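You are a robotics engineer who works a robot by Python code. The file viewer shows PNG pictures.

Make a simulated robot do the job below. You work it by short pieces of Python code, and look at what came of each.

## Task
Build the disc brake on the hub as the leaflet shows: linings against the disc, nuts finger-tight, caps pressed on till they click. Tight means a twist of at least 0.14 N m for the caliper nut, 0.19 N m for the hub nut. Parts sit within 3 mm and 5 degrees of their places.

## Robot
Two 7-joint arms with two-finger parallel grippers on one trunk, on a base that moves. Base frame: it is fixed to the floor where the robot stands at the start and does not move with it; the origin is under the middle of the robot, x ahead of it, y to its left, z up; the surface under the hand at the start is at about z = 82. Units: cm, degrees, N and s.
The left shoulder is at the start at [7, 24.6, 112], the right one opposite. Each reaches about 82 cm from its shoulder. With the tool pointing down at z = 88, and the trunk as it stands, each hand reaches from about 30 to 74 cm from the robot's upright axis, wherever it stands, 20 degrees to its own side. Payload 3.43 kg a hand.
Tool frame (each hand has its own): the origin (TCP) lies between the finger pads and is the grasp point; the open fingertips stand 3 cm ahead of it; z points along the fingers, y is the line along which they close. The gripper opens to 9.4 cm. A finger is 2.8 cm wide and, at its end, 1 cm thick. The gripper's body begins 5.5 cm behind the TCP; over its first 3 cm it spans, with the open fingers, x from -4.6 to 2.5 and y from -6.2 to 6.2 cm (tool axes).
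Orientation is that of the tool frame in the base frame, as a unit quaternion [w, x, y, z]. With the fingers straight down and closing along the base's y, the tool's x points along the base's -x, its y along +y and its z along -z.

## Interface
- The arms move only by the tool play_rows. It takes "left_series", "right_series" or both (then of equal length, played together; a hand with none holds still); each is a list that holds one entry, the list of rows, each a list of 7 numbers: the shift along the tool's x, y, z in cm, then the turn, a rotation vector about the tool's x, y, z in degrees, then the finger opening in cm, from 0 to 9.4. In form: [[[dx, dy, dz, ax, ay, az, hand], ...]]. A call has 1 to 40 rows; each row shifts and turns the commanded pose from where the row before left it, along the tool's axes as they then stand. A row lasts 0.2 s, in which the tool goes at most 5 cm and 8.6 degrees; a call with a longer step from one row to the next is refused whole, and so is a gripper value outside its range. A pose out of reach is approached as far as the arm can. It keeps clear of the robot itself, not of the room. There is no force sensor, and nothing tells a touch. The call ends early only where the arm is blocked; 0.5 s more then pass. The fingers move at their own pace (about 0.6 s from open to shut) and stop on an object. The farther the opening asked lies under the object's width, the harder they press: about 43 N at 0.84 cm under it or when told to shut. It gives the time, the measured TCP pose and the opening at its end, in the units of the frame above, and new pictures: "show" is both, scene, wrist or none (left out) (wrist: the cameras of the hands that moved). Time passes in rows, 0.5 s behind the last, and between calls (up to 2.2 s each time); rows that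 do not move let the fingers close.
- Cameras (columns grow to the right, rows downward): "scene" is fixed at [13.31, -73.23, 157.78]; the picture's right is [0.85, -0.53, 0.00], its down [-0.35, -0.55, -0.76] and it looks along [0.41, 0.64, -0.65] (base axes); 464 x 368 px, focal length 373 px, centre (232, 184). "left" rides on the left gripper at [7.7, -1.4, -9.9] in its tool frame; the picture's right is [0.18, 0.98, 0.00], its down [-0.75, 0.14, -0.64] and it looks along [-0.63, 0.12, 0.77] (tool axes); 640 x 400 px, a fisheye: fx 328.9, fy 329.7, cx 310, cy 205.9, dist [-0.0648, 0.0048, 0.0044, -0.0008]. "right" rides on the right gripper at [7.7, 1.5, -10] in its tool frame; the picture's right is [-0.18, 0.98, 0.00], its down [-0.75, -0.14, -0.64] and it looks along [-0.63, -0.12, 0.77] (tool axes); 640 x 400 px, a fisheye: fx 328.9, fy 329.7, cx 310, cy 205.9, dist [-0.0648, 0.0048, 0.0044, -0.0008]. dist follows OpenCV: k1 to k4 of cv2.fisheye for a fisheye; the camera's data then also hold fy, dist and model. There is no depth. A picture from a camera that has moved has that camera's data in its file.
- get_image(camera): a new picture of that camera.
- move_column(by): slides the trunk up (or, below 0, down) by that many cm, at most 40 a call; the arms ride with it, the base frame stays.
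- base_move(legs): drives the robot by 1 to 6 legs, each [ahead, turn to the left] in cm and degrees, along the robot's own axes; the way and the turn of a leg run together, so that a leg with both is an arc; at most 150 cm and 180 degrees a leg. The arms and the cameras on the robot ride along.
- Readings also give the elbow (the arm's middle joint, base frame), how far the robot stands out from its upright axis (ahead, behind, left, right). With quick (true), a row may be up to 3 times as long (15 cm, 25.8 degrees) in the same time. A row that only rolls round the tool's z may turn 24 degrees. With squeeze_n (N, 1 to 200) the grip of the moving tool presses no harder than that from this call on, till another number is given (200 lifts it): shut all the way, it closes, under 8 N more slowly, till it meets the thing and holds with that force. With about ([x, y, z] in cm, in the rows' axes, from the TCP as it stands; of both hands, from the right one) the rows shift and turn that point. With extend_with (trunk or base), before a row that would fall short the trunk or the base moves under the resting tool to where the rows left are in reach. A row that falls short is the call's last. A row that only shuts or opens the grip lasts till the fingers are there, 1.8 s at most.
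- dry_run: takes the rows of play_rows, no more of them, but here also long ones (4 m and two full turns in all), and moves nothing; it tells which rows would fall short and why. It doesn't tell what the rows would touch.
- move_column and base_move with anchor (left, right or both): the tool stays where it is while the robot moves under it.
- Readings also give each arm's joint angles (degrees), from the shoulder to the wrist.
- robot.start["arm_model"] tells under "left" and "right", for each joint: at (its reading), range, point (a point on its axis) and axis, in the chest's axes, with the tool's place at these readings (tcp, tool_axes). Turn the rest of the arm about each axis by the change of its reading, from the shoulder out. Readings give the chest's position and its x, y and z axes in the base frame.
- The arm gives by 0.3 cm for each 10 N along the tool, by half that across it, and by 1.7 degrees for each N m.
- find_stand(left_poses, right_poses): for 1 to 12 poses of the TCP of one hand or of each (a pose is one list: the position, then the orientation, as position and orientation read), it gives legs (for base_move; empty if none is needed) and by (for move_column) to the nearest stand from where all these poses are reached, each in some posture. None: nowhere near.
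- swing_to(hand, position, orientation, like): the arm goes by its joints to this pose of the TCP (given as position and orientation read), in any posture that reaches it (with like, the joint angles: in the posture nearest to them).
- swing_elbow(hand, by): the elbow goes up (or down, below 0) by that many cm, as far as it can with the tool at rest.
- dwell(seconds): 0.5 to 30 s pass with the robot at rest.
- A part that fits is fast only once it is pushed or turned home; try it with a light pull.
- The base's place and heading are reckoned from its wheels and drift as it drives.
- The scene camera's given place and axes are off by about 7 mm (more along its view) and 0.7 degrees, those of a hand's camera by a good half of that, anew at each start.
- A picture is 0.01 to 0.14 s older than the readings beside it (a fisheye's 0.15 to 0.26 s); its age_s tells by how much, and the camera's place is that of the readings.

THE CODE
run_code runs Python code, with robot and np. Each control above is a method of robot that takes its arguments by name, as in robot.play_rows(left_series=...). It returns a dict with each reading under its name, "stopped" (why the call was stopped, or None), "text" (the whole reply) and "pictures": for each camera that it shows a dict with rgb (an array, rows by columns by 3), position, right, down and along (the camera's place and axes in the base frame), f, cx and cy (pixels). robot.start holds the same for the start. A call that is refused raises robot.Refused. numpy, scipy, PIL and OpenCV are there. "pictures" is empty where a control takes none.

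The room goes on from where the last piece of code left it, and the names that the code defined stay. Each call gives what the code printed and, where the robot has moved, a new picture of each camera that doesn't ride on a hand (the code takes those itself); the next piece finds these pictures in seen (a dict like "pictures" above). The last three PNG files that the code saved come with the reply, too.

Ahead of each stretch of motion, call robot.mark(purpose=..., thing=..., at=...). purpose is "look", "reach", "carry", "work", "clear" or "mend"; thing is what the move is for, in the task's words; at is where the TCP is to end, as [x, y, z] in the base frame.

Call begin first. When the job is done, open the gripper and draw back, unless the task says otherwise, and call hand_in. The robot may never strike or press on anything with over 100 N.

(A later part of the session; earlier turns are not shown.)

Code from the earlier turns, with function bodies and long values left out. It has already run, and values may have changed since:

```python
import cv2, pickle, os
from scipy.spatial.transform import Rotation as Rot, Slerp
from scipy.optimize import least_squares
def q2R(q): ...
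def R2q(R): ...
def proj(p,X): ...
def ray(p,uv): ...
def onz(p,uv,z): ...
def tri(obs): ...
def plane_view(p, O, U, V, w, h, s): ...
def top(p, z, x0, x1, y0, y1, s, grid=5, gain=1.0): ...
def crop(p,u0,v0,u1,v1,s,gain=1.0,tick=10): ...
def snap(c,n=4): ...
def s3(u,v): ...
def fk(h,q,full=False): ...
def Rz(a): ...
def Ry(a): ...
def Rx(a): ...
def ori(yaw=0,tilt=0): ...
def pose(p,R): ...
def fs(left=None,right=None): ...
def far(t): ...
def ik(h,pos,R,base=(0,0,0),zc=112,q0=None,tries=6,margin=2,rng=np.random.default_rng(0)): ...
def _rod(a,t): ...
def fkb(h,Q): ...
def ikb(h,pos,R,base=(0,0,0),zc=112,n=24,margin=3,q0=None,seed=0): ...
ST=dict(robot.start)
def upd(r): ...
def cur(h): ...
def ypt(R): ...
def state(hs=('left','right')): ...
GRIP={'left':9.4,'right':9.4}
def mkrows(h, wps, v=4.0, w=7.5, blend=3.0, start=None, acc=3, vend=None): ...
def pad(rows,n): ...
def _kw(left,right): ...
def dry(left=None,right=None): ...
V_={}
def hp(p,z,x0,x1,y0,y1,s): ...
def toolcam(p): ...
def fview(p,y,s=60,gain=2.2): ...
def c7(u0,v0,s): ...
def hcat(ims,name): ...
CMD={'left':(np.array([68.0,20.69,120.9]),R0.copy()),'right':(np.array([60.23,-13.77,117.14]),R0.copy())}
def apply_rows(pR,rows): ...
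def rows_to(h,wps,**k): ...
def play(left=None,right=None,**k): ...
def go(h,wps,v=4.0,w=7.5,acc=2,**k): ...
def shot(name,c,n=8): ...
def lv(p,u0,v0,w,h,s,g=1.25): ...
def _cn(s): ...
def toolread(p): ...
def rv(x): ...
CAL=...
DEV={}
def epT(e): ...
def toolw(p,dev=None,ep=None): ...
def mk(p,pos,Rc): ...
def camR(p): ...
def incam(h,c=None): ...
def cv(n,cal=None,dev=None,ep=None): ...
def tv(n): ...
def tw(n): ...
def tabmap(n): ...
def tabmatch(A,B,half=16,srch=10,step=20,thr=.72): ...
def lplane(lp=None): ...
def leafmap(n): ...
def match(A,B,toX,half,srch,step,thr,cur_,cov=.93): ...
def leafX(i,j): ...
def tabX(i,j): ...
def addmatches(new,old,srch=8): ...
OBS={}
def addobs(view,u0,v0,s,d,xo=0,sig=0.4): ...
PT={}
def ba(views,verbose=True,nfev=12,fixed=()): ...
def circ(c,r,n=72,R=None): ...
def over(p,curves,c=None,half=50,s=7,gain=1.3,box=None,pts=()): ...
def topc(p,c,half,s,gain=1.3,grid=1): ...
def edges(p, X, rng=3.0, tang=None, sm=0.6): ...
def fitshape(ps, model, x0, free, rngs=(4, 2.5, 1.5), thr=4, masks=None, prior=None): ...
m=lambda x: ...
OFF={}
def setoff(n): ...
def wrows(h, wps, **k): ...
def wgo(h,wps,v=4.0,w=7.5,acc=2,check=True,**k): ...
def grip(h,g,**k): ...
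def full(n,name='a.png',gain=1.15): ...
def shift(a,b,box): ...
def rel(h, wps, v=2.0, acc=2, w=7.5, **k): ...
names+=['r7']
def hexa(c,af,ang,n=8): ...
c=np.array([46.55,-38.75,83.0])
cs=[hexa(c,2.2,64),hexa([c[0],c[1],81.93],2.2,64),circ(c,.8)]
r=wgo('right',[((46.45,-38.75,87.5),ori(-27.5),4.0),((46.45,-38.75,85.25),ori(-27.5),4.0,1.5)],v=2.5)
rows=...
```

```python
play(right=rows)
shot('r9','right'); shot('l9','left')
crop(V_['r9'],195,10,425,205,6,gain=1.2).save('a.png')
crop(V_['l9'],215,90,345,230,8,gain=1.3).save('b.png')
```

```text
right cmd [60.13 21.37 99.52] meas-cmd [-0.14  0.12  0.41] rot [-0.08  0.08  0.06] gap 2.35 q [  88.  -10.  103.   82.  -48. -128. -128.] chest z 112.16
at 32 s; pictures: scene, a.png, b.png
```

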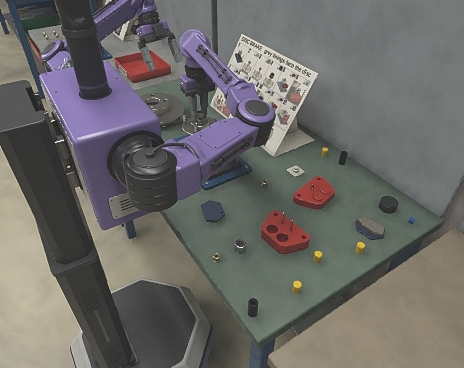

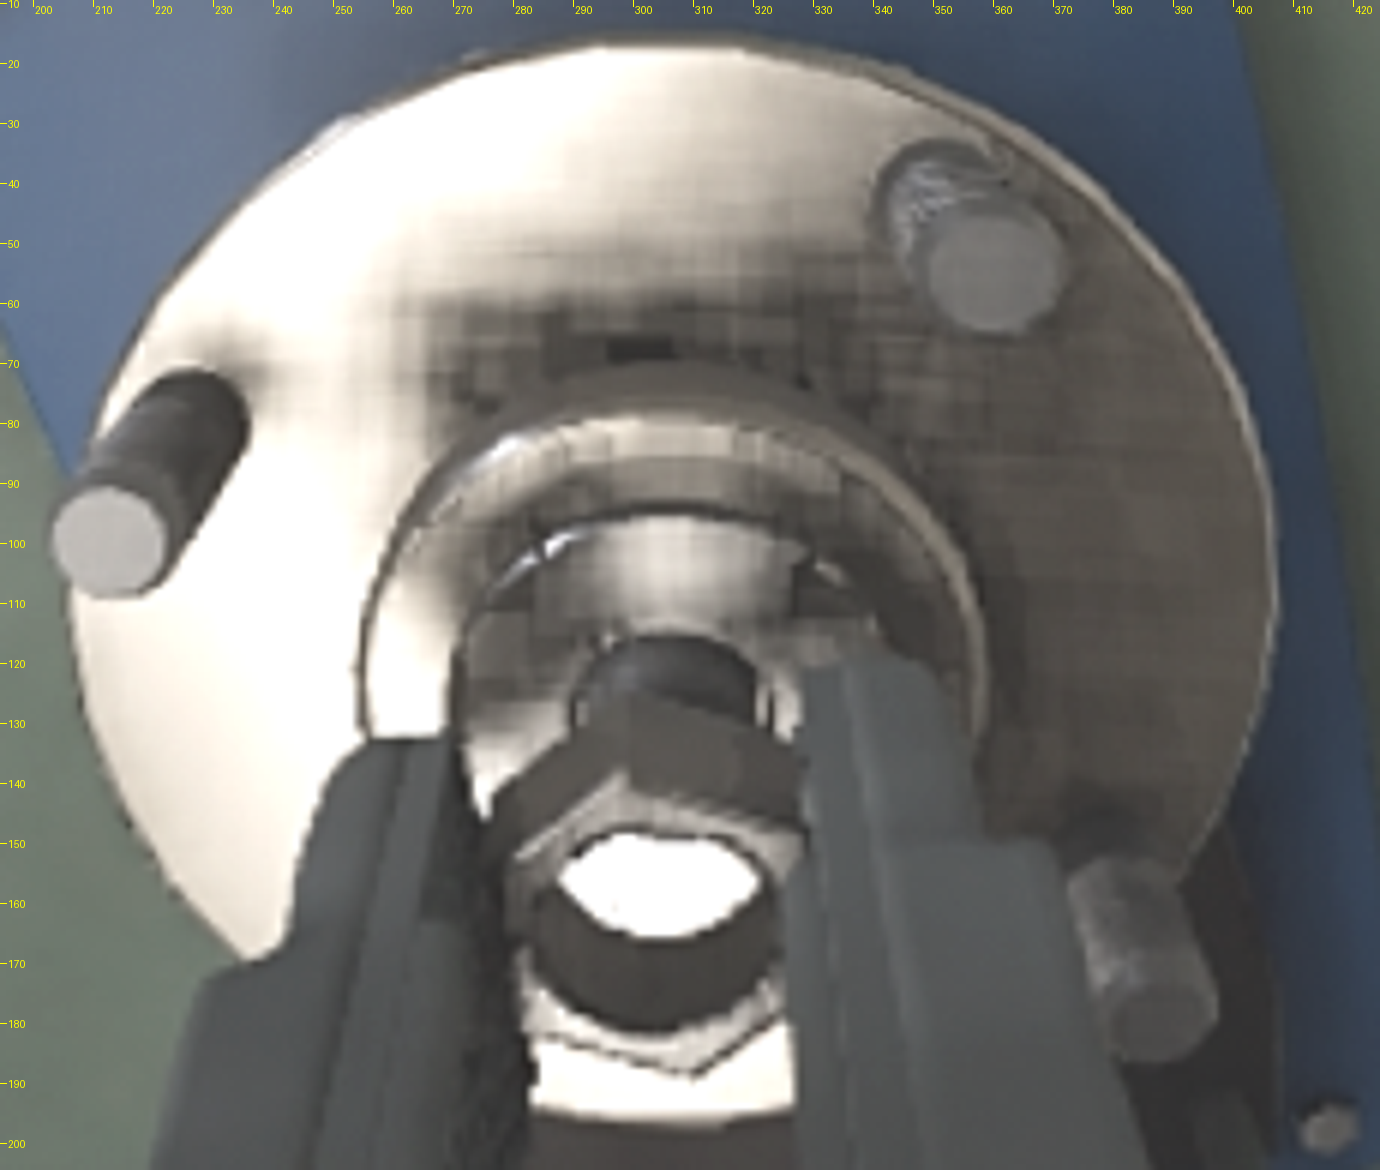

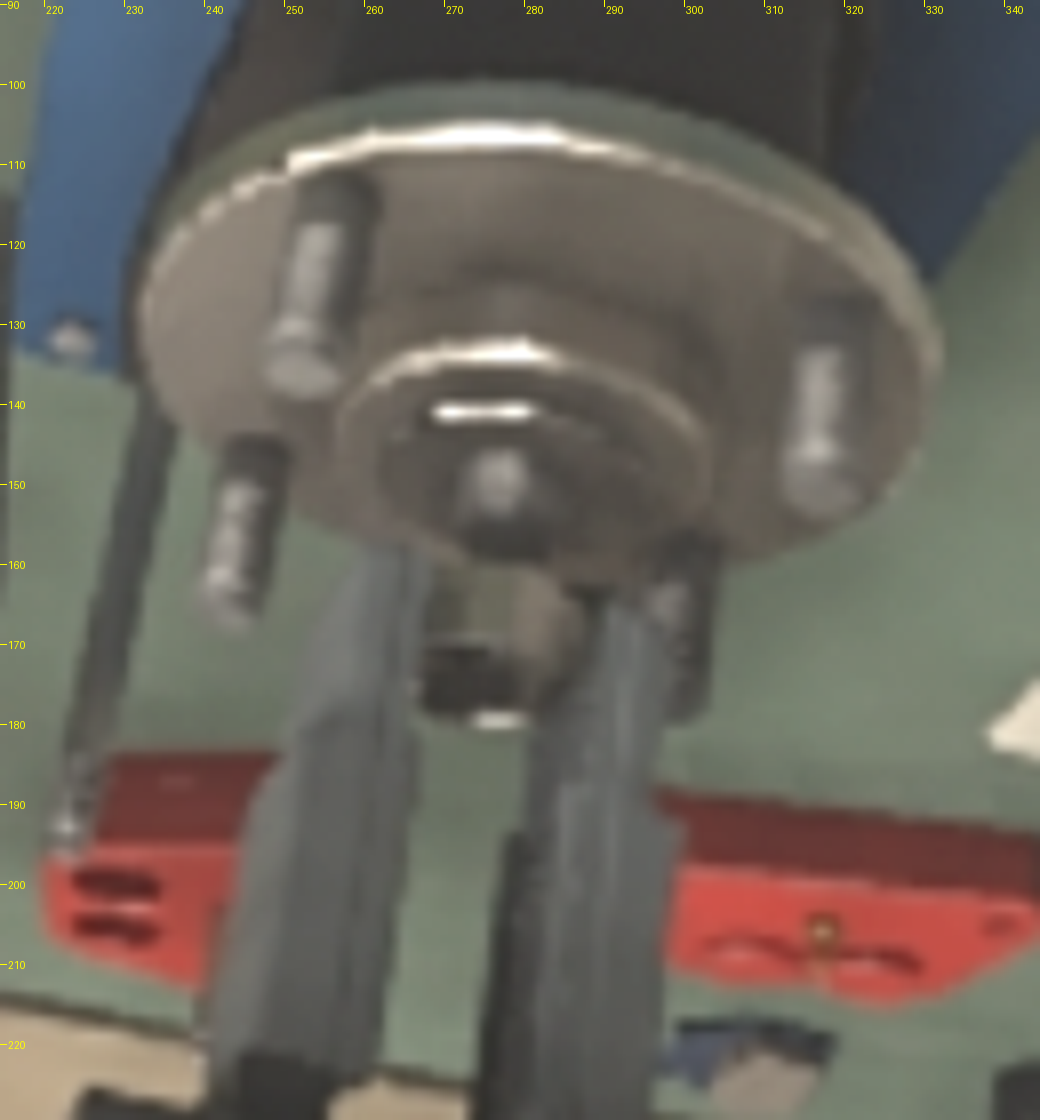

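```python
addobs('r9',195,10,6,dict(w_nl=(109,542),w_fl=(994,268),w_fr=(1150,1013),b_fr=(1329,1130)))
addobs('l9',215,90,8,dict(w_nl=(302,369),w_fl=(819,488),b_nr=(72,340)),sig=.5)
OBS['w_nr'].pop('l5'); OBS['c_n'].pop('l5'); OBS['c_n'].pop('l2')
addmatches(['r8','r9'],names); names+=['r8','r9']; ba(names); setoff('r9'); setoff('r8')
t,R=tw('r9'); H=np.mean([PT[k][:2] for k in['w_nr','w_fr','w_nl','w_fl']],0); print('H',H)
# nut in the tool frame
def nutm(x): return [hexa(x[:3],2.4,x[3],10),circ(x[:3],x[4])]
zn=tw('r8')[0][2]-CAL['zt']; print('nut bottom at tool z',zn)
x,n,e=fitshape([tv('r9')],lambda x:[circ(x[:3],x[3])],[0,0,zn-1.15,.87],[0,1,3]);print('hole',x,n,e)
cs=[hexa(x[:3],2.4,90),hexa([x[0],x[1],zn],2.4,90),circ(x[:3],x[3]),circ([x[0],x[1],zn],x[3])]
over(tv('r9'),cs,box=(260,110,350,200),s=10).save('a.png')
print('nut world',t+R@[x[0],x[1],zn])
cs=[circ([*H,95.76],.7),circ([*H,94.6],1.95),circ([*H,94.25],2.75),circ([*H,94.6],.7)]
over(cv('r9'),cs,box=(240,70,370,200),s=8).save('b.png')
```

```text
it 5 cost 600
left [ 0.14 -0.42 -0.42 -0.52 -0.17 -0.31] +- [0.03 0.02 0.05 0.04 0.04 0.06]
right [-0.2   0.07 -0.16 -0.44 -0.06 -0.45] +- [0.03 0.01 0.05 0.03 0.04 0.05]
zt [81.93] +- [0.05]
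lp [-2.04  4.98  0.01] +- [0.04 0.04 0.06]
fin [1.37 0.12 0.3 ] +- [0.01 0.02 0.02]
('ep', 0) [0.1  0.08 0.05] +- [0.06 0.06 0.06]
l0 [ 0.    0.03 -0.03  0.06  0.05  0.02]
r0 [-0.   -0.03  0.01  0.04 -0.01 -0.02]
l1 [-0.05  0.13 -0.02 -0.01 -0.03 -0.06]
r1 [-0.04  0.08  0.09 -0.   -0.09  0.09]
l2 [-0.04 -0.07 -0.08 -0.01  0.02 -0.01]
r2 [ 0.04 -0.05 -0.12  0.05 -0.04 -0.  ]
r3 [ 0.05 -0.03 -0.    0.05  0.02 -0.02]
r5 [ 0.02 -0.05  0.13 -0.11 -0.14  0.03]
l5 [-0.03 -0.02 -0.08 -0.03  0.03  0.05]
r7 [ 0.02  0.06  0.02  0.01  0.02 -0.02]
r8 [-0.04 -0.03 -0.05 -0.01  0.    0.01]
r9 [ 0.06 -0.01  0.13  0.01 -0.05 -0.09]
b_nr [53.06  4.96 83.53] [0.05 0.06 0.08] {}
b_nl [52.4  30.56 83.59] [0.04 0.05 0.07] {}
b_fr [67.89  5.3  83.51] [0.05 0.05 0.08] {}
b_fl [67.18 30.96 83.57] [0.05 0.05 0.09] {}
sp [60.08 21.45 95.76] [0.04 0.05 0.06] {}
w_nr [56.6  17.85 95.89] [0.03 0.04 0.06] {'r1': 3.2, 'l2': 1.6}
w_nl [56.43 24.91 95.95] [0.04 0.04 0.06] {'l5': 1.6}
w_fr [63.65 18.04 95.83] [0.03 0.03 0.06] {'l0': 1.7, 'r1': 2.4, 'l2': 3.0, 'l1': 2.1}
w_fl [63.52 25.12 95.88] [0.03 0.04 0.06] {'l5': 1.6}
c_n [55.31  7.33 96.03] [0.05 0.05 0.09] {}
c_f [65.65  7.63 95.93] [0.05 0.04 0.07] {'l0': 2.1, 'r1': 1.6, 'l1': 1.7}
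tab 1252 mad 0.58; leaf 1116 mad 0.18; fin 34 mad 1.03; 
r9 tool [ 59.98  21.48 100.02] [-95.    -0.01   0.03] off [-0.15  0.11  0.5 ] [ 0.01 -0.03 -0.  ]
r8 tool [ 46.48 -38.73  85.2 ] [-27.72   0.23  -0.24] off [-0.1  -0.01  0.09] [-0.02 -0.22  0.14]
H [60.05 21.48]
nut bottom at tool z 3.2679149772879157
hole [-0.21 -0.04  2.12  0.9 ] 48 0.46
nut world [59.92 21.27 96.75]
at 32 s; pictures: a.png, b.png
```

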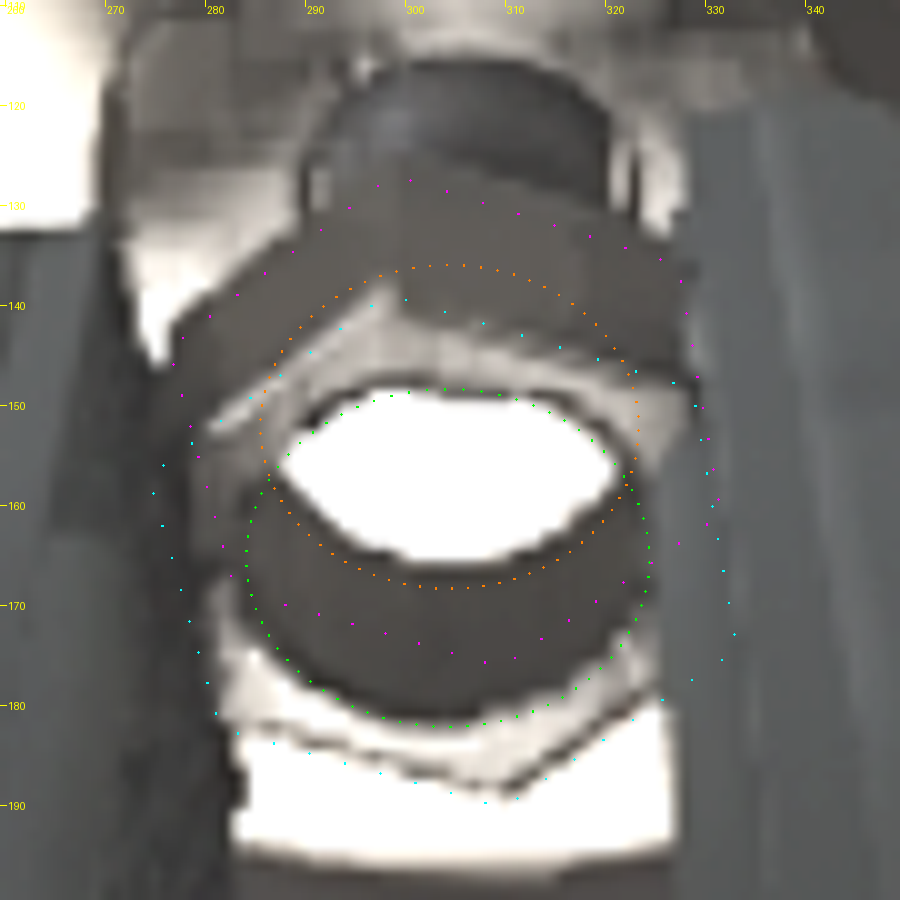

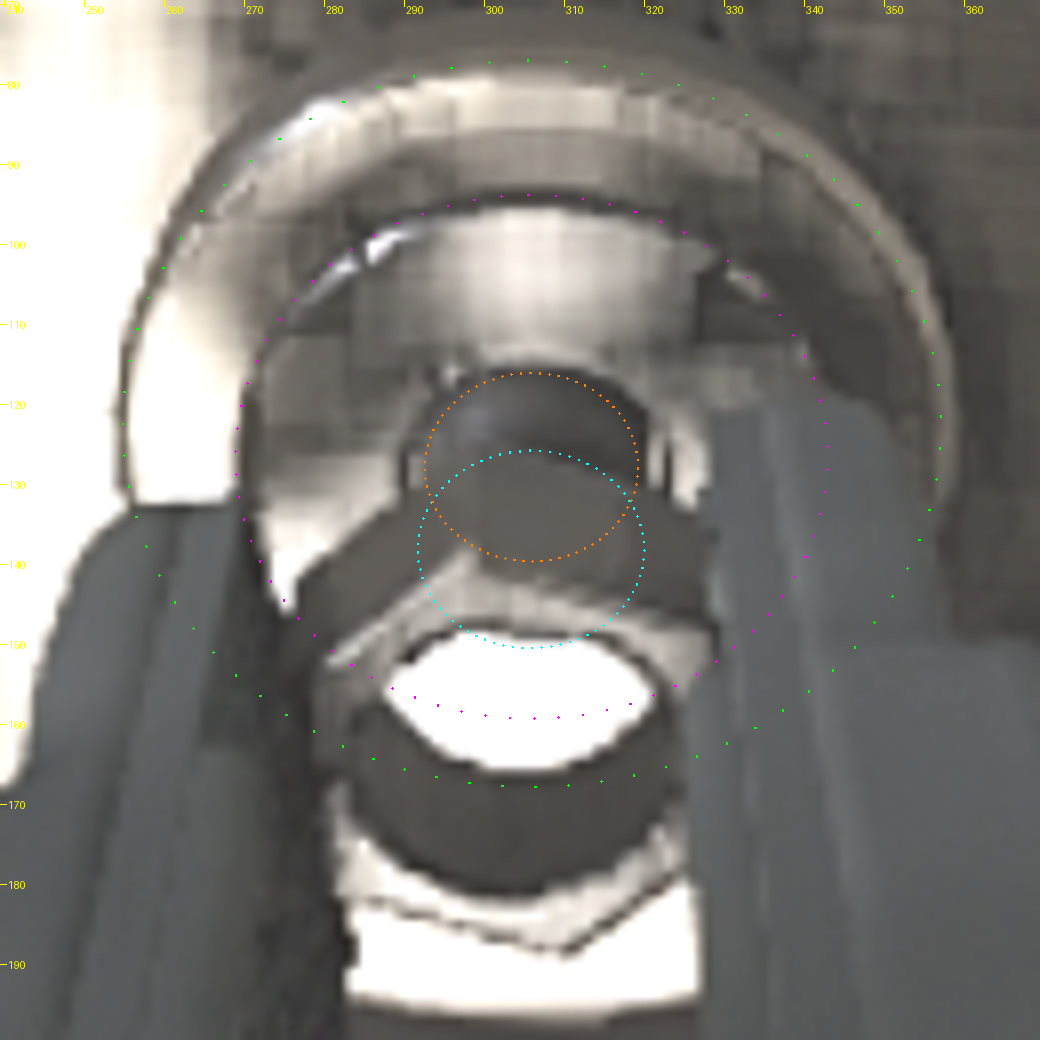

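```python
from matplotlib.path import Path as MPath
```

```text
Traceback (most recent call last):
  File "code35", line 2, in <module>
    from matplotlib.path import Path as MPath
ModuleNotFoundError: No module named 'matplotlib'
at 32 s; pictures: none, as the robot has not moved
```

```python
def gripmask(n,extra=()):
    # True where the picture is free of the hand's own fingers and body
    p=V_[n]; c=tv(n); m=np.zeros((400,640),np.uint8); g=p['gap']/2
    def hull(Xs): cv2.fillConvexPoly(m,cv2.convexHull(proj(c,np.array(Xs)).round().astype(np.int32)),1)
    def box(x0,x1,y0,y1,z0,z1): return [[x,y,z] for x in np.linspace(x0,x1,4) for y in np.linspace(y0,y1,3) for z in np.linspace(z0,z1,4)]
    for s in(-1,1):
        hull(box(-1.45,1.45,s*g,s*(g+1.2),0,3.05)); hull(box(-1.45,1.45,s*(g-.2),s*(g+1.9),-5,.4))
    for Xs in extra: hull(Xs)
    e=np.array([(100,280),(495,230),(530,215),(640,215),(640,400),(0,400),(0,270)] if p['cam']=='right' else [(0,215),(100,215),(140,232),(500,272),(640,262),(640,400),(0,400)],np.int32); cv2.fillPoly(m,[e],1)
    return cv2.dilate(m,np.ones((7,7)))==0
def locate(n,curves,extra=(),rot=True,rngs=(5,3,1.5),thr=4,store=True,sig=(.15,.15,.15,.06,.06,.08)):
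    free=gripmask(n,extra); d=np.array(DEV.get(n,np.zeros(6)),float)
    for rng in rngs:
        p=cv(n,dev=d); Xs=[];Es=[];Ns=[]
        for X in curves:
            X,keep=(X if isinstance(X,tuple) else (X,None))
            e,nn,s=edges(p,X,rng); uv=proj(p,X).round().astype(int); ok=(uv[:,0]>5)&(uv[:,0]<634)&(uv[:,1]>5)&(uv[:,1]<394)&(s>thr)
            ok[ok]&=free[uv[ok,1],uv[ok,0]]
            if keep is not None: ok&=keep(p,X)
            Xs.append(X[ok]);Es.append(e[ok]);Ns.append(nn[ok])
        Xs,Es,Ns=map(np.concatenate,(Xs,Es,Ns))
        def f(x):
            r=((proj(cv(n,dev=x),Xs)-Es)*Ns).sum(1); return np.r_[np.sign(r)*np.sqrt(np.log1p((r/.5)**2))*.7,x/np.array(sig)]
        d=least_squares(f,d).x
    r=((proj(cv(n,dev=d),Xs)-Es)*Ns).sum(1)
    if store: DEV[n]=d
    t,R=toolw(V_[n],d); c=V_[n]['cmd']
    print(n,'tool',t,ypt(R),'dev',d,'n',len(r),'mad',round(np.median(np.abs(r))*1.48,2),'| tool-cmd',t-c[0],np.degrees(Rot.from_matrix(R@c[1].T).as_rotvec()))
    return t,R
def far(p,X):  # silhouette side of a top rim: the half away from the camera
    c=X.mean(0); d=(c-p['position'])[:2]; return (X-c)[:,:2]@d/np.linalg.norm(d)/np.linalg.norm((X-c)[:,:2],axis=1)>-.3
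HEAD=np.degrees(np.arctan2(*((PT['w_fr']+PT['w_fl']-PT['w_nr']-PT['w_nl'])[1::-1]))); print(HEAD, np.degrees(np.arctan2(*((PT['c_f']-PT['c_n'])[1::-1]))), np.degrees(np.arctan2(*((PT['b_fr']+PT['b_fl']-PT['b_nr']-PT['b_nl'])[1::-1]))),np.degrees(np.arctan2(*((PT['b_nl']+PT['b_fl']-PT['b_nr']-PT['b_fr'])[1::-1]))))
HEAD=1.5
def FX(a,b,z): return np.array([*H,0])+Rz(HEAD)@np.array([a,b,0.])+[0,0,z]
WS={'nr':FX(-3.536,-3.536,95.89),'nl':FX(-3.536,3.536,95.89),'fr':FX(3.536,-3.536,95.89),'fl':FX(3.536,3.536,95.89)}
hubc=[circ(w,.52,24) for w in WS.values()]+[circ([*H,92.8],5.9,90),circ([*H,94.25],2.75,48)]
for n in['r5','r6','r9']: locate(n,hubc,store=False)
over(cv('r9'),hubc,box=(195,10,425,205),s=6,gain=1).save('a.png')
```

```text
1.5999780481462973 1.651070950243394 1.440778745732708 91.53752458236872
r5 tool [60.16 21.26 99.91] [90.   -0.08  0.02] dev [ 0.04 -0.15  0.23 -0.02  0.01  0.01] n 86 mad 0.3 | tool-cmd [0.03 0.09 0.44] [0.09 0.24 0.  ]
r6 tool [60.02 21.53 97.37] [89.98 -0.03 -0.02] dev [-0.05 -0.08  0.12 -0.    0.01  0.01] n 87 mad 0.45 | tool-cmd [-0.06  0.16  0.45] [ 0.14  0.2  -0.02]
r9 tool [59.92 21.5  99.92] [-94.95   0.01  -0.01] dev [-0.    0.01  0.04  0.   -0.01 -0.03] n 92 mad 0.31 | tool-cmd [-0.21  0.13  0.4 ] [-0.    0.01  0.05]
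at 32 s; pictures: a.png
```

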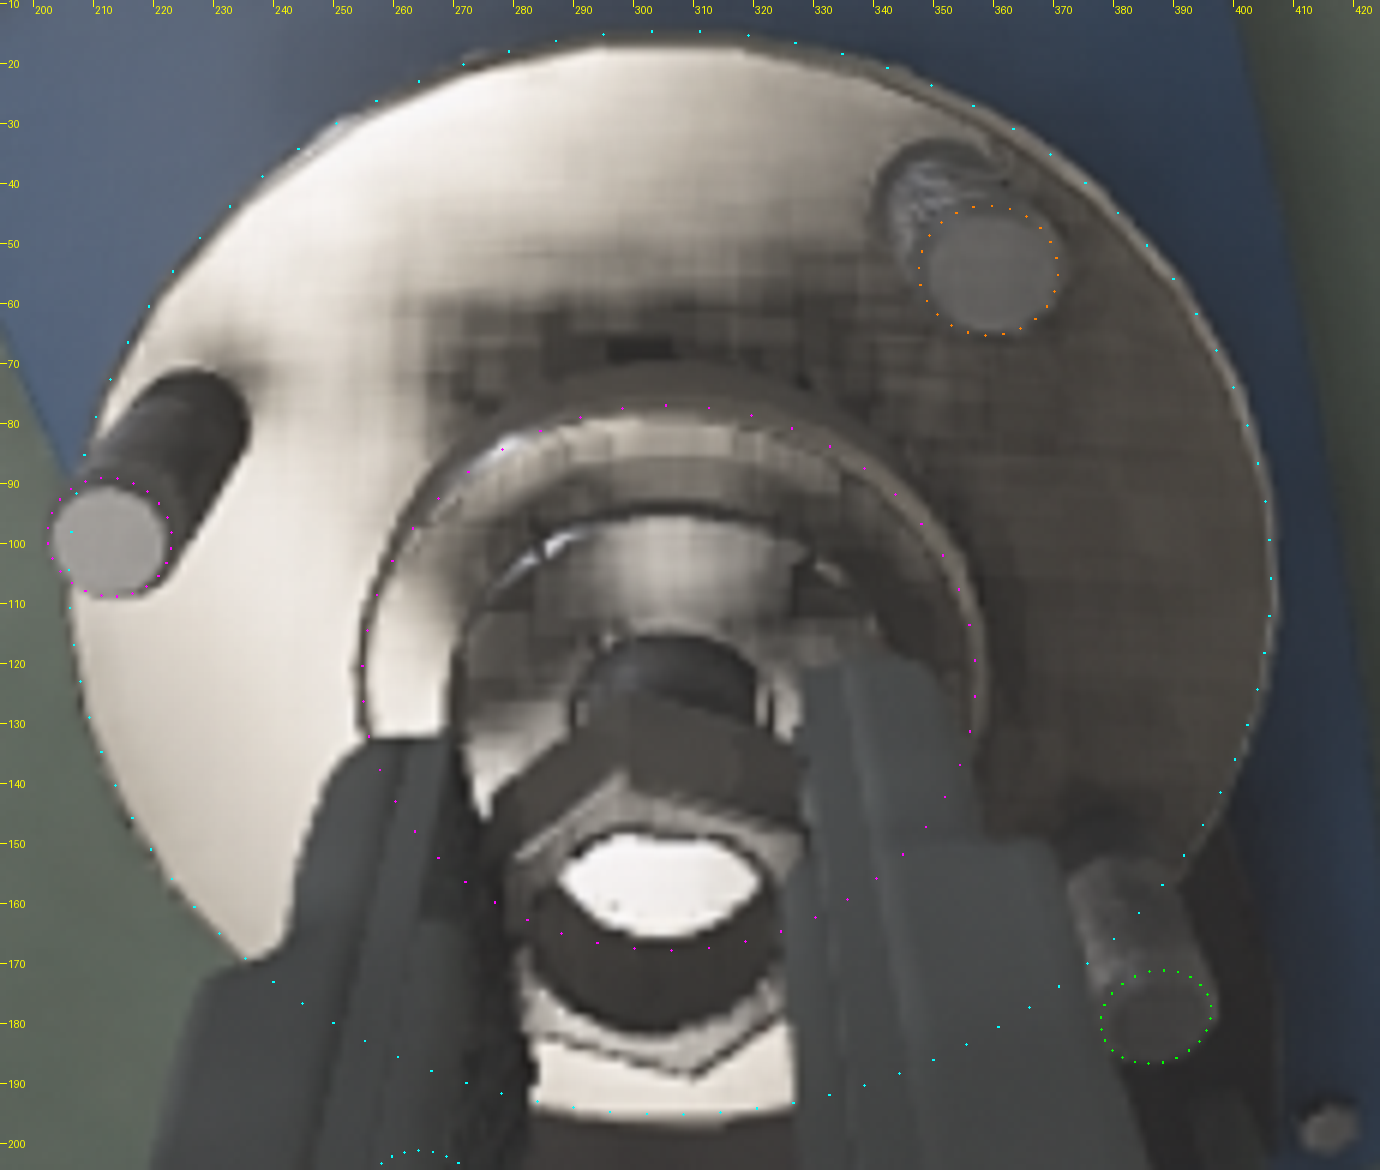

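```python
for z0,r0_ in((92.85,5.9),(94.3,2.75)):
    ms=[gripmask(n) for n in('r5','r9')]; ps=[cv('r5'),cv('r9')]
    def mk_(a,b,X):
        uv=proj(ps[a],X).round().astype(int); return ms[a][np.clip(uv[:,1],0,399),np.clip(uv[:,0],0,639)]
    print(fitshape(ps,lambda x:[circ(x[:3],x[3],120)],[*H,z0,r0_],[0,1,2,3],rngs=(3,2,1.5),masks=mk_))
rel('right',[((.14,.09,-.6),),((.14,.09,-1.35),None,.5)],v=.8)
shot('r10','right'); shot('l10','left'); locate('r10',hubc)
hcat([crop(V_['r10'],250,90,360,200,6,gain=1.3),crop(V_['l10'],245,120,315,190,9,gain=1.4)],'a.png')
```

```text
(array([60.12, 21.45, 92.91,  5.88]), 122, 0.32)
(array([60.03, 21.48, 94.29,  2.72]), 87, 0.36)
right cmd [60.27 21.46 98.17] meas-cmd [-0.27 -0.    0.44] rot [-0.15  0.17  0.06] gap 2.35 q [  86.  -10.  103.   82.  -49. -129. -128.] chest z 111.76
r10 tool [59.99 21.49 98.48] [-95.     0.03  -0.09] dev [-0.03  0.09 -0.17  0.   -0.01 -0.01] n 81 mad 0.32 | tool-cmd [-0.28  0.03  0.31] [-0.02  0.09 -0.  ]
at 33 s; pictures: scene, a.png
```

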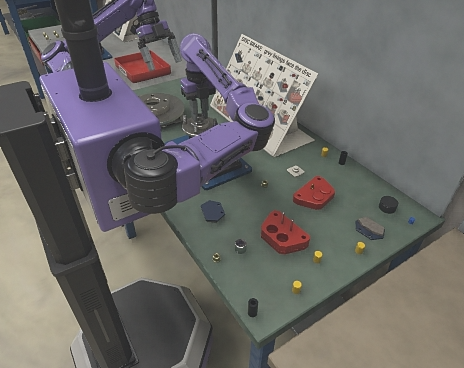

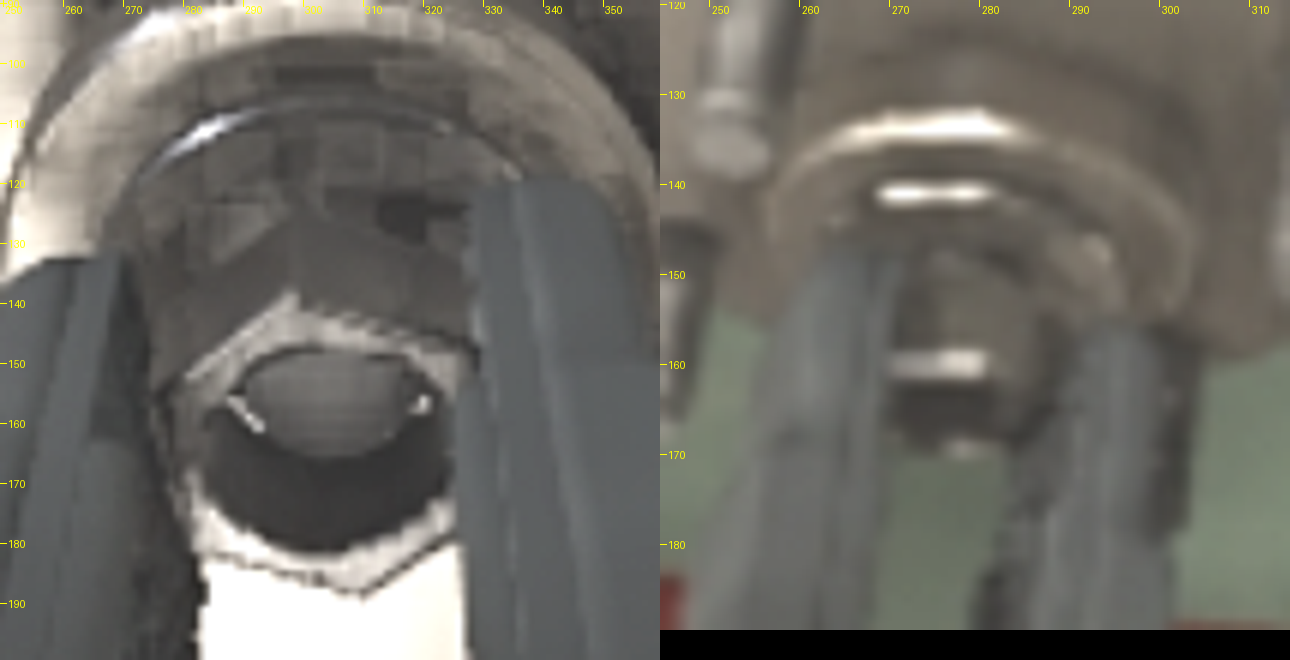

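```python
hubc=[circ(w,.52,24) for w in WS.values()]+[circ([*H,92.9],5.88,90),circ([*H,94.29],2.72,48)]
locate('r9',hubc,store=False); locate('r10',hubc)
rel('right',[((0,0,-.45),)],v=.25)
shot('r11','right'); shot('l11','left'); locate('r11',hubc)
print(shift(V_['l10']['rgb'],V_['l11']['rgb'],(250,160,305,215)),shift(V_['l10']['rgb'],V_['l11']['rgb'],(230,95,330,135)))
hcat([crop(V_['r11'],250,90,360,200,6,gain=1.3),crop(V_['l11'],245,120,315,190,9,gain=1.4)],'a.png')
```

```text
r9 tool [59.91 21.49 99.98] [-94.96   0.01  -0.02] dev [-0.01 -0.01  0.09  0.   -0.01 -0.04] n 94 mad 0.37 | tool-cmd [-0.22  0.12  0.46] [-0.01  0.02  0.04]
r10 tool [59.99 21.5  98.52] [-95.01   0.04  -0.08] dev [-0.03  0.1  -0.13 -0.   -0.02 -0.01] n 83 mad 0.41 | tool-cmd [-0.28  0.04  0.35] [-0.03  0.08 -0.01]
right cmd [60.27 21.46 97.72] meas-cmd [-0.29 -0.    0.88] rot [ 0.07 -0.25  0.06] gap 2.35 q [  86.  -10.  103.   82.  -50. -128. -128.] chest z 111.77
r11 tool [59.97 21.48 98.49] [-94.99  -0.12   0.21] dev [-0.03  0.12 -0.1  -0.01 -0.   -0.02] n 85 mad 0.39 | tool-cmd [-0.3   0.02  0.77] [ 0.1  -0.22  0.01]
[ 0.53 -0.65] [ 0.61 -0.43]
at 34 s; pictures: scene, a.png
```

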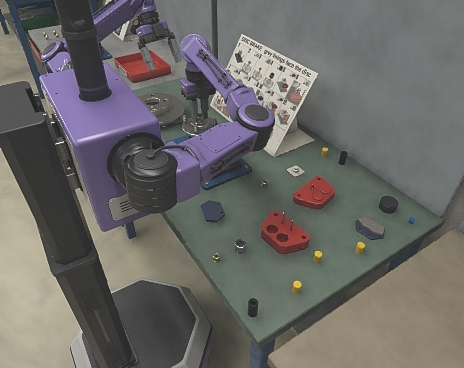

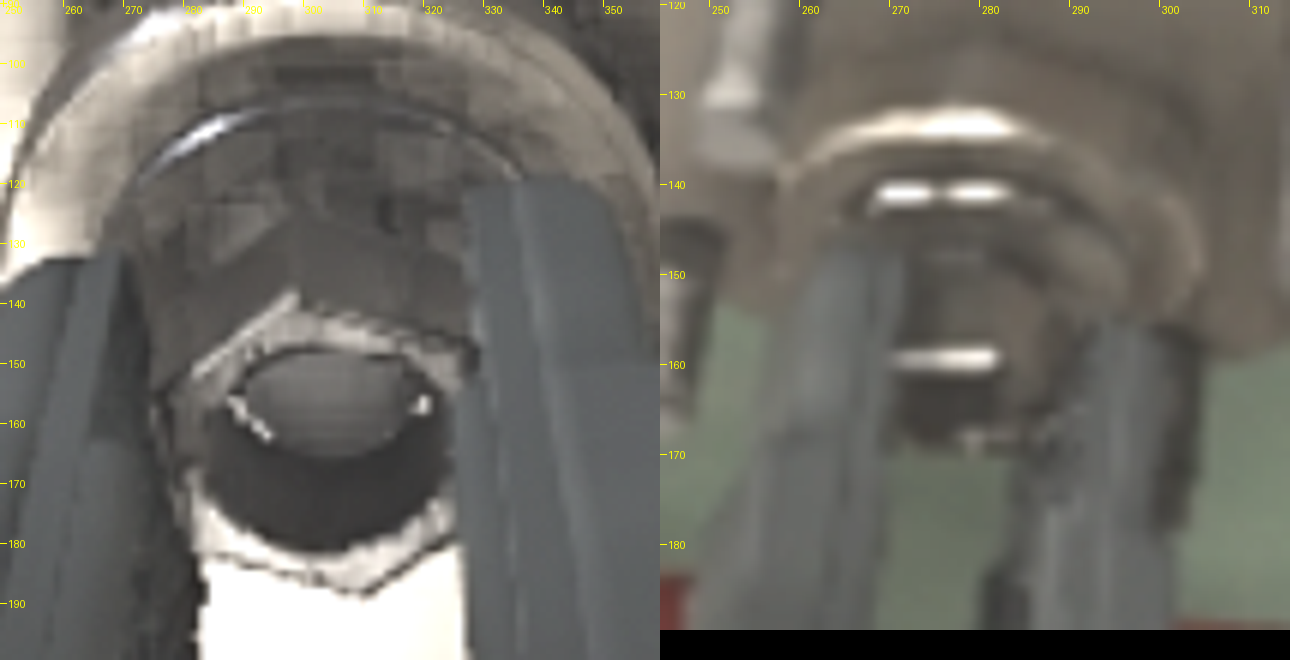

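```python
def turn(h,deg,about=(0,0,0),step=20,dz=0,g=None,pre=(),**k):
    # roll about the tool's z through `about`; +deg is clockwise from above
    n=max(1,int(np.ceil(abs(deg)/step))); w=np.ones(n+(1 if n>2 else 0))
    if n>2: w[0]=w[-1]=.5
    w/=w.sum(); g=GRIP[h] if g is None else g
    rows=list(pre)+[[0,0,float(dz*a),0,0,float(deg*a),g] for a in w]; a=np.array(about,float)
    kw={h+'_series':[rows]}
    if np.any(a): kw['about']=[float(x) for x in a]
    r=upd(robot.play_rows(**kw,**k)); p,R=CMD[h]; p,R=apply_rows((p+R@a,R),rows); CMD[h]=(p-R@a,R); GRIP[h]=g
    pm,Rm=cur(h); print(h,'cmd',CMD[h][0],'yaw',ypt(R)[0].round(1),'meas-cmd',pm-CMD[h][0],'rot',np.degrees(Rot.from_matrix(Rm@R.T).as_rotvec()),'gap',ST[h+'_finger_gap'],'q',np.round(ST[h+'_joint angles']))
    if r['stopped']: print('STOPPED',r['stopped'],r['text'][:300])
    return r
robot.mark(purpose='work',thing='hub nut',at=[60.05,21.48,98.0])
NUT=(-0.1,-0.03,0)
turn('right',260,NUT,step=18)
shot('r12','right'); shot('l12','left'); locate('r12',hubc)
hcat([crop(V_['r12'],250,90,360,200,6,gain=1.3),crop(V_['l12'],245,120,315,190,9,gain=1.4)],'a.png')
```

```text
right cmd [60.13 21.38 97.72] yaw 5.0 meas-cmd [-0.03  0.09  0.62] rot [ 0.35 -0.21  0.5 ] gap 2.35 q [133. -16.  62.  83. -17. -76.  92.]
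r12 tool [60.   21.47 98.28] [5.48 0.24 0.32] dev [-0.07  0.02  0.06  0.    0.01  0.01] n 71 mad 0.48 | tool-cmd [-0.13  0.09  0.56] [ 0.34 -0.21  0.48]
at 38 s; pictures: scene, a.png
```

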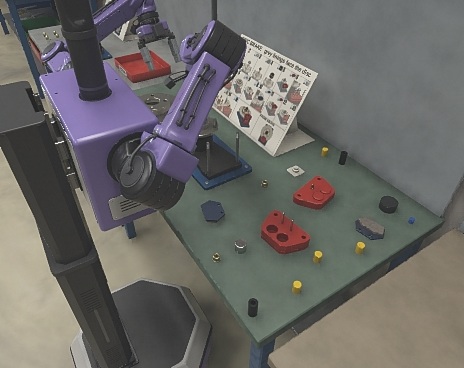

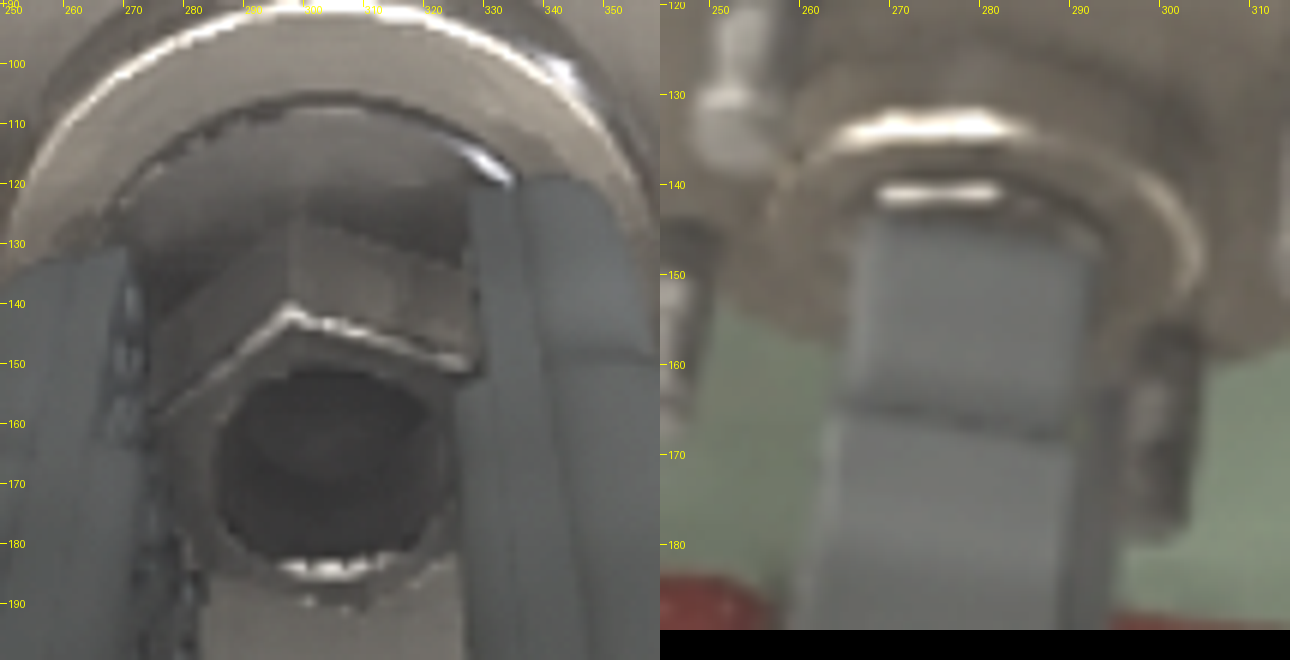

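```python
def enh(p,box,s,lo=None,hi=None,curves=(),pts=(),gam=1.0):
    q=dict(p); a=p['rgb'].astype(float); sub=a[box[1]:box[3],box[0]:box[2]]
    lo=np.percentile(sub,1) if lo is None else lo; hi=np.percentile(sub,90) if hi is None else hi
    q['rgb']=(np.clip((a-lo)/(hi-lo),0,1)**gam*255).astype(np.uint8); return over(q,curves,box=box,s=s,gain=1,pts=pts)
shot('r12','right',24); locate('r12',hubc)
bx=(270,115,340,195)
hcat([enh(cv('r11'),bx,10,20,110,[circ([*H,95.76],.7,36)]),enh(cv('r12'),bx,10,20,90,[circ([*H,95.76],.7,36)])],'a.png')
```

```text
r12 tool [60.01 21.47 98.28] [5.48 0.23 0.32] dev [-0.07  0.01  0.06  0.    0.02  0.01] n 78 mad 0.52 | tool-cmd [-0.12  0.08  0.56] [ 0.34 -0.19  0.48]
at 38 s; pictures: a.png
```

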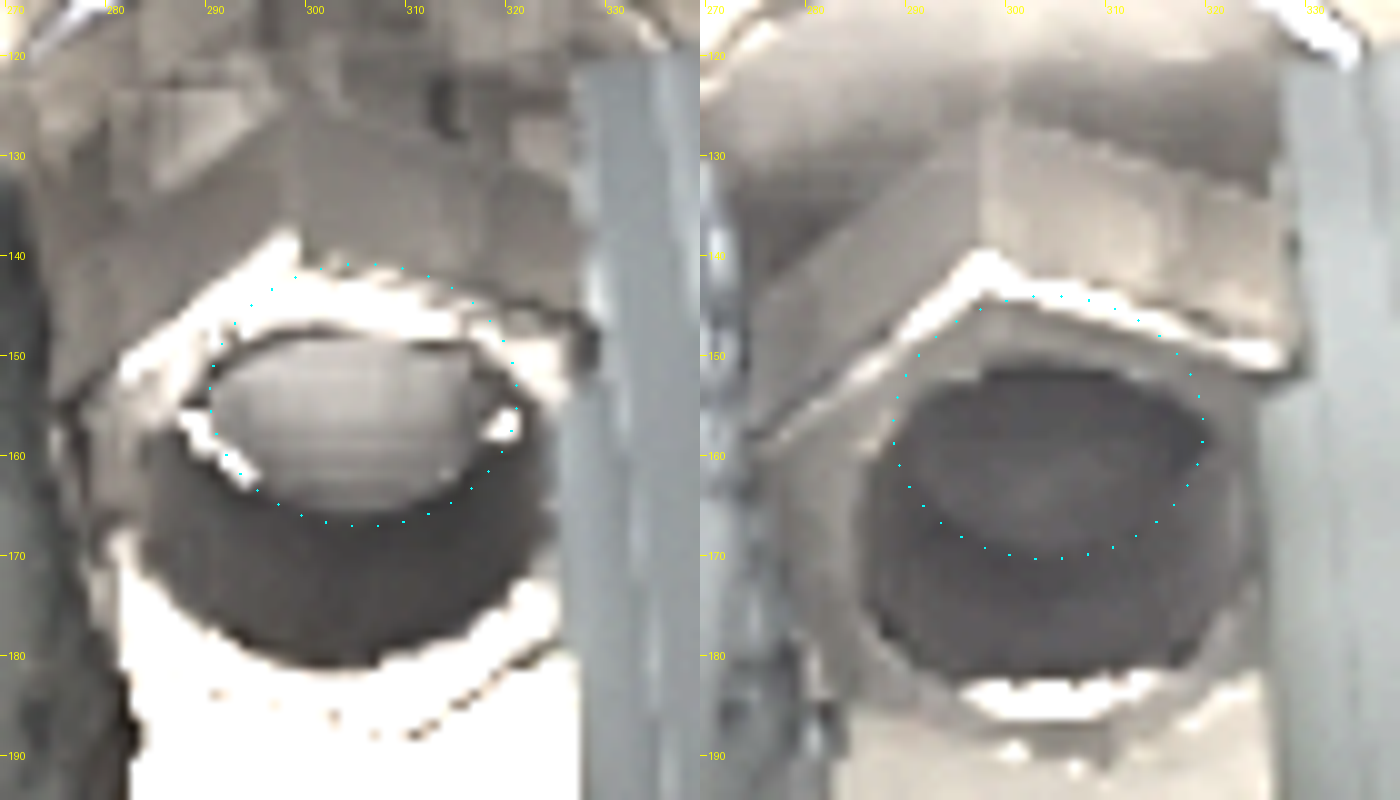

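```python
turn('right',75,NUT,step=18)
shot('r13','right',16); shot('l13','left',16); locate('r13',hubc)
hcat([enh(cv('r13'),bx,9,20,100,[circ([*H,95.76],.7,36)]),enh(cv('l13'),(245,120,315,190),10,40,170,[circ([*H,94.62],1.95),hexa([*H,96.3],2.4,20)])],'a.png')
hcat([enh(cv('l11'),(245,120,315,190),10,40,170,[circ([*H,94.62],1.95),hexa([*H,96.5],2.4,-5),hexa([*H,95.2],2.4,-5)])],'b.png')
```

```text
right cmd [60.23 21.47 97.72] yaw -70.0 meas-cmd [-0.28  0.14  0.51] rot [ 0.12 -0.23  0.2 ] gap 2.35 q [133. -16.  62.  82. -17. -76. 167.]
r13 tool [59.97 21.45 98.17] [-69.81  -0.09   0.37] dev [ 0.02 -0.13 -0.14  0.    0.    0.01] n 77 mad 0.48 | tool-cmd [-0.25 -0.02  0.45] [ 0.21 -0.32  0.19]
at 40 s; pictures: scene, a.png, b.png
```

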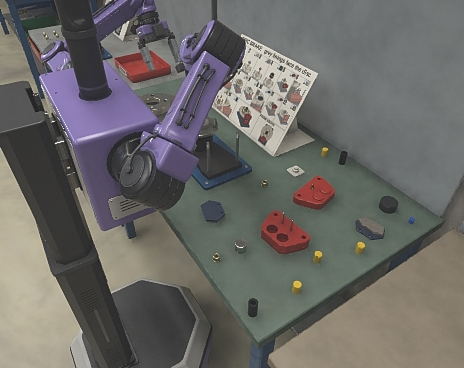

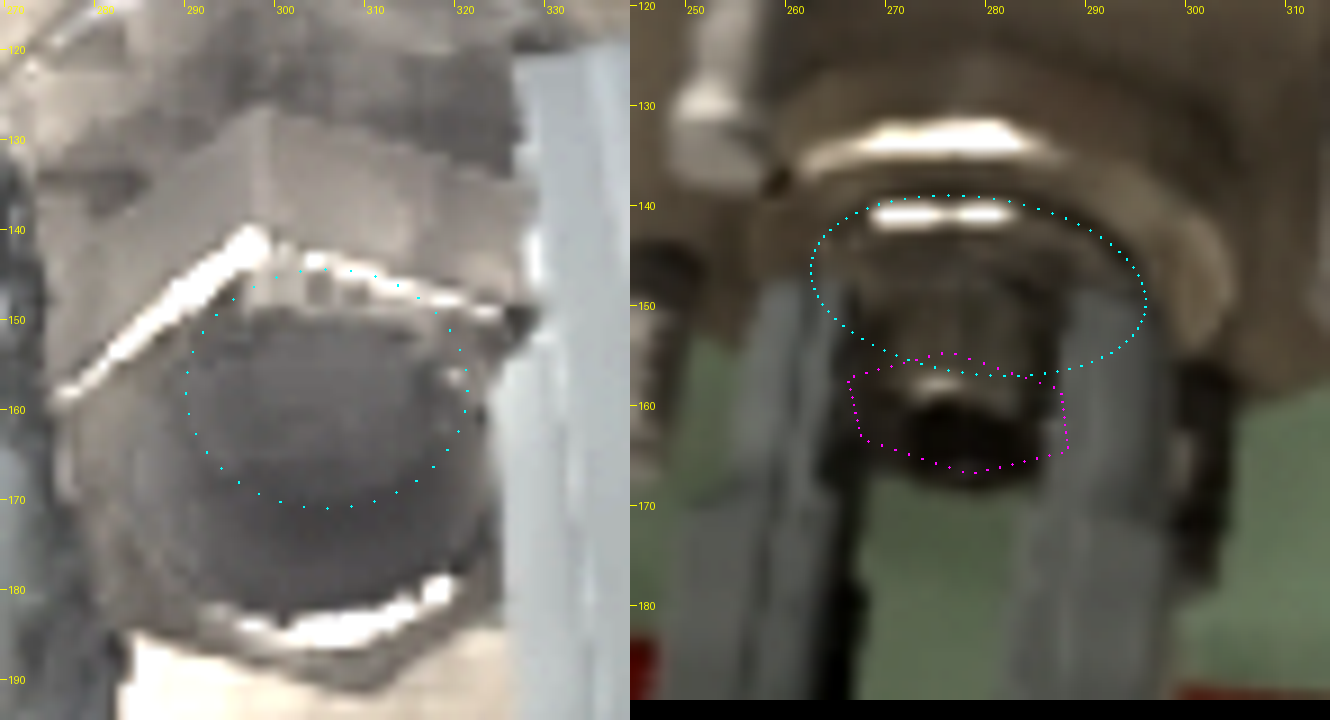

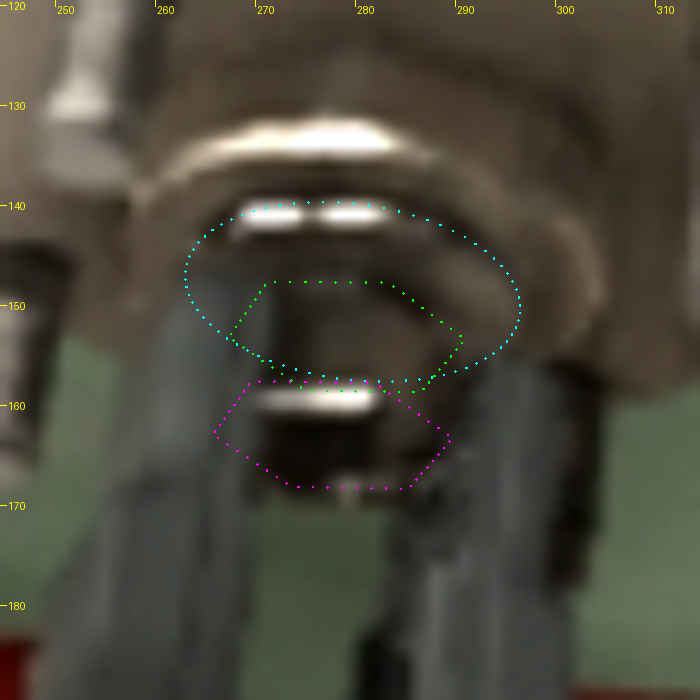

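```python
def rollrows(deg,g,step=22):
    n=max(1,int(np.ceil(abs(deg)/step))); w=np.ones(n+(1 if n>2 else 0))
    if n>2: w[0]=w[-1]=.5
    return [[0,0,0,0,0,float(deg*a),g] for a in w/w.sum()]
Z=lambda g:[[0,0,0,0,0,0,g]]
rows=Z(3.7)+rollrows(-300,3.7)
play(right=rows)
shot('r14','right',16); shot('l14','left',16); locate('r14',hubc)
hcat([enh(cv('r14'),(260,110,350,200),8,20,130,[circ([*H,95.76],.7,36)]),enh(cv('l14'),(245,120,315,190),10,40,170,[circ([*H,94.62],1.95),hexa([*H,96.3],2.4,20)])],'a.png')
```

```text
right cmd [60.23 21.47 97.72] meas-cmd [-0.26  0.17  0.16] rot [ 0.26 -0.01  0.16] gap 3.65 q [  81.  -10.  106.   83.  -52. -134.  -90.] chest z 112.11
r14 tool [59.94 21.61 97.72] [-129.91   -0.25   -0.15] dev [-0.05  0.09 -0.12  0.01  0.01 -0.03] n 80 mad 0.61 | tool-cmd [-0.29  0.14  0.  ] [ 0.28 -0.05  0.1 ]
at 44 s; pictures: scene, a.png
```

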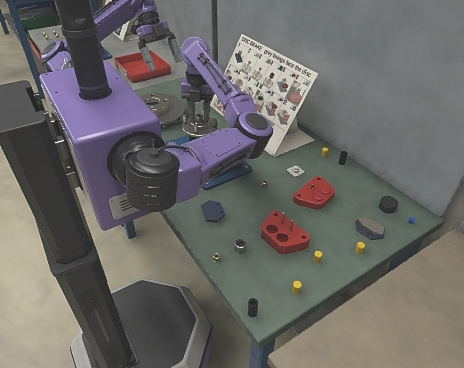

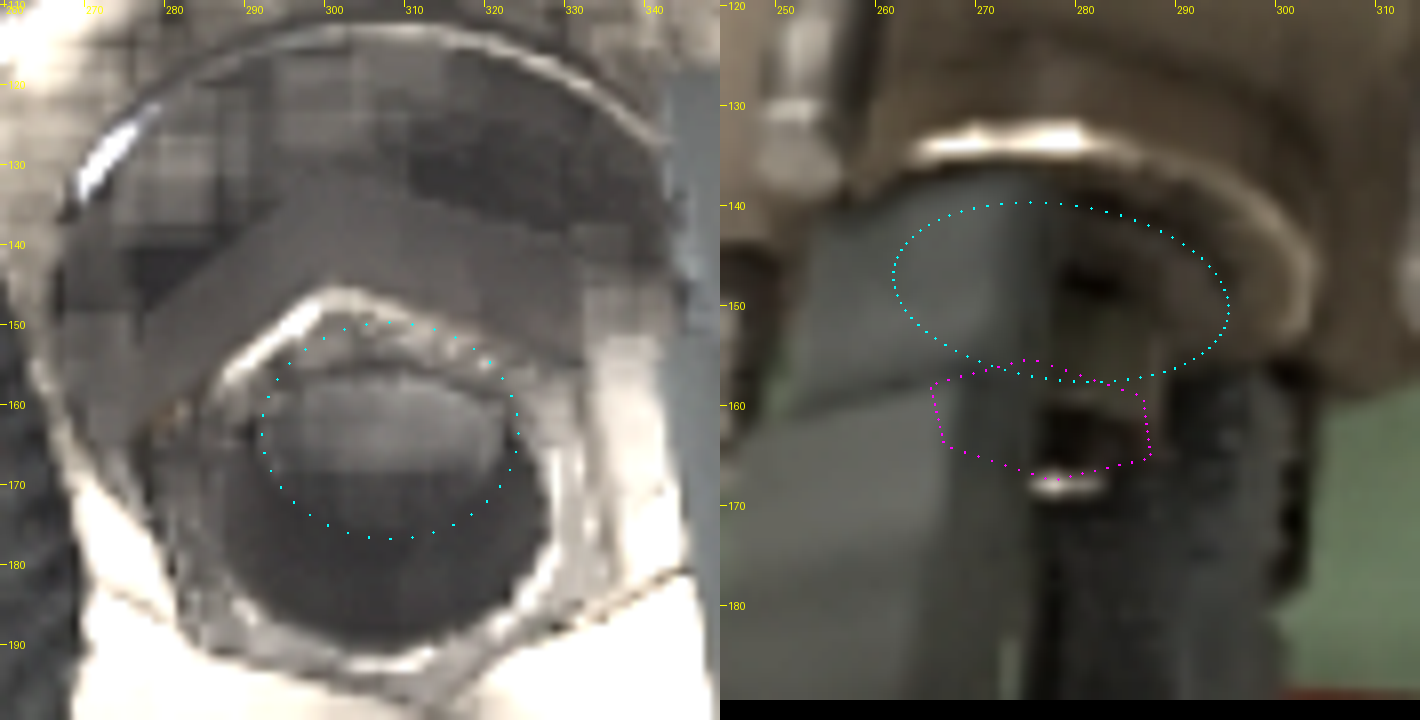

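```python
def zfit(p,uv,xy):
    return least_squares(lambda z:proj(p,[xy[0],xy[1],z[0]])-uv,[95.]).x[0].round(2)
for n in ['r11','r13','r14']:
    t,R=tw(n); p=cv(n); d=R[:2,0]/np.linalg.norm(R[:2,0])
    o={'r11':[(298.5,137.7),(298.5,124.5),(310,188.7),(305,106.3)],'r13':[(298,140.3),(299,126.5),(310.5,191.5),None],'r14':[(301,145.3),(300,130),(315,198.5),(307,113)]}[n]
    print(n,'near top',zfit(p,o[0],H+d*1.386),'near bottom',zfit(p,o[1],H+d*1.386),'far top',zfit(p,o[2],H-d*1.386), 'washer',o[3] and zfit(p,o[3],H+d*1.95))
t,R=tw('r14'); ya=ypt(R)[0]
enh(cv('r14'),(255,100,360,210),9,20,200,[hexa([*H,96.35],2.4,ya+90),hexa([*H,95.05],2.4,ya+90),circ([*H,94.62],1.95)],gam=.7).save('a.png')
```

```text
r11 near top 96.7 near bottom 95.44 far top 96.55 washer 94.58
r13 near top 96.6 near bottom 95.32 far top 96.44 washer None
r14 near top 96.55 near bottom 95.2 far top 96.48 washer 94.56
at 44 s; pictures: a.png
```

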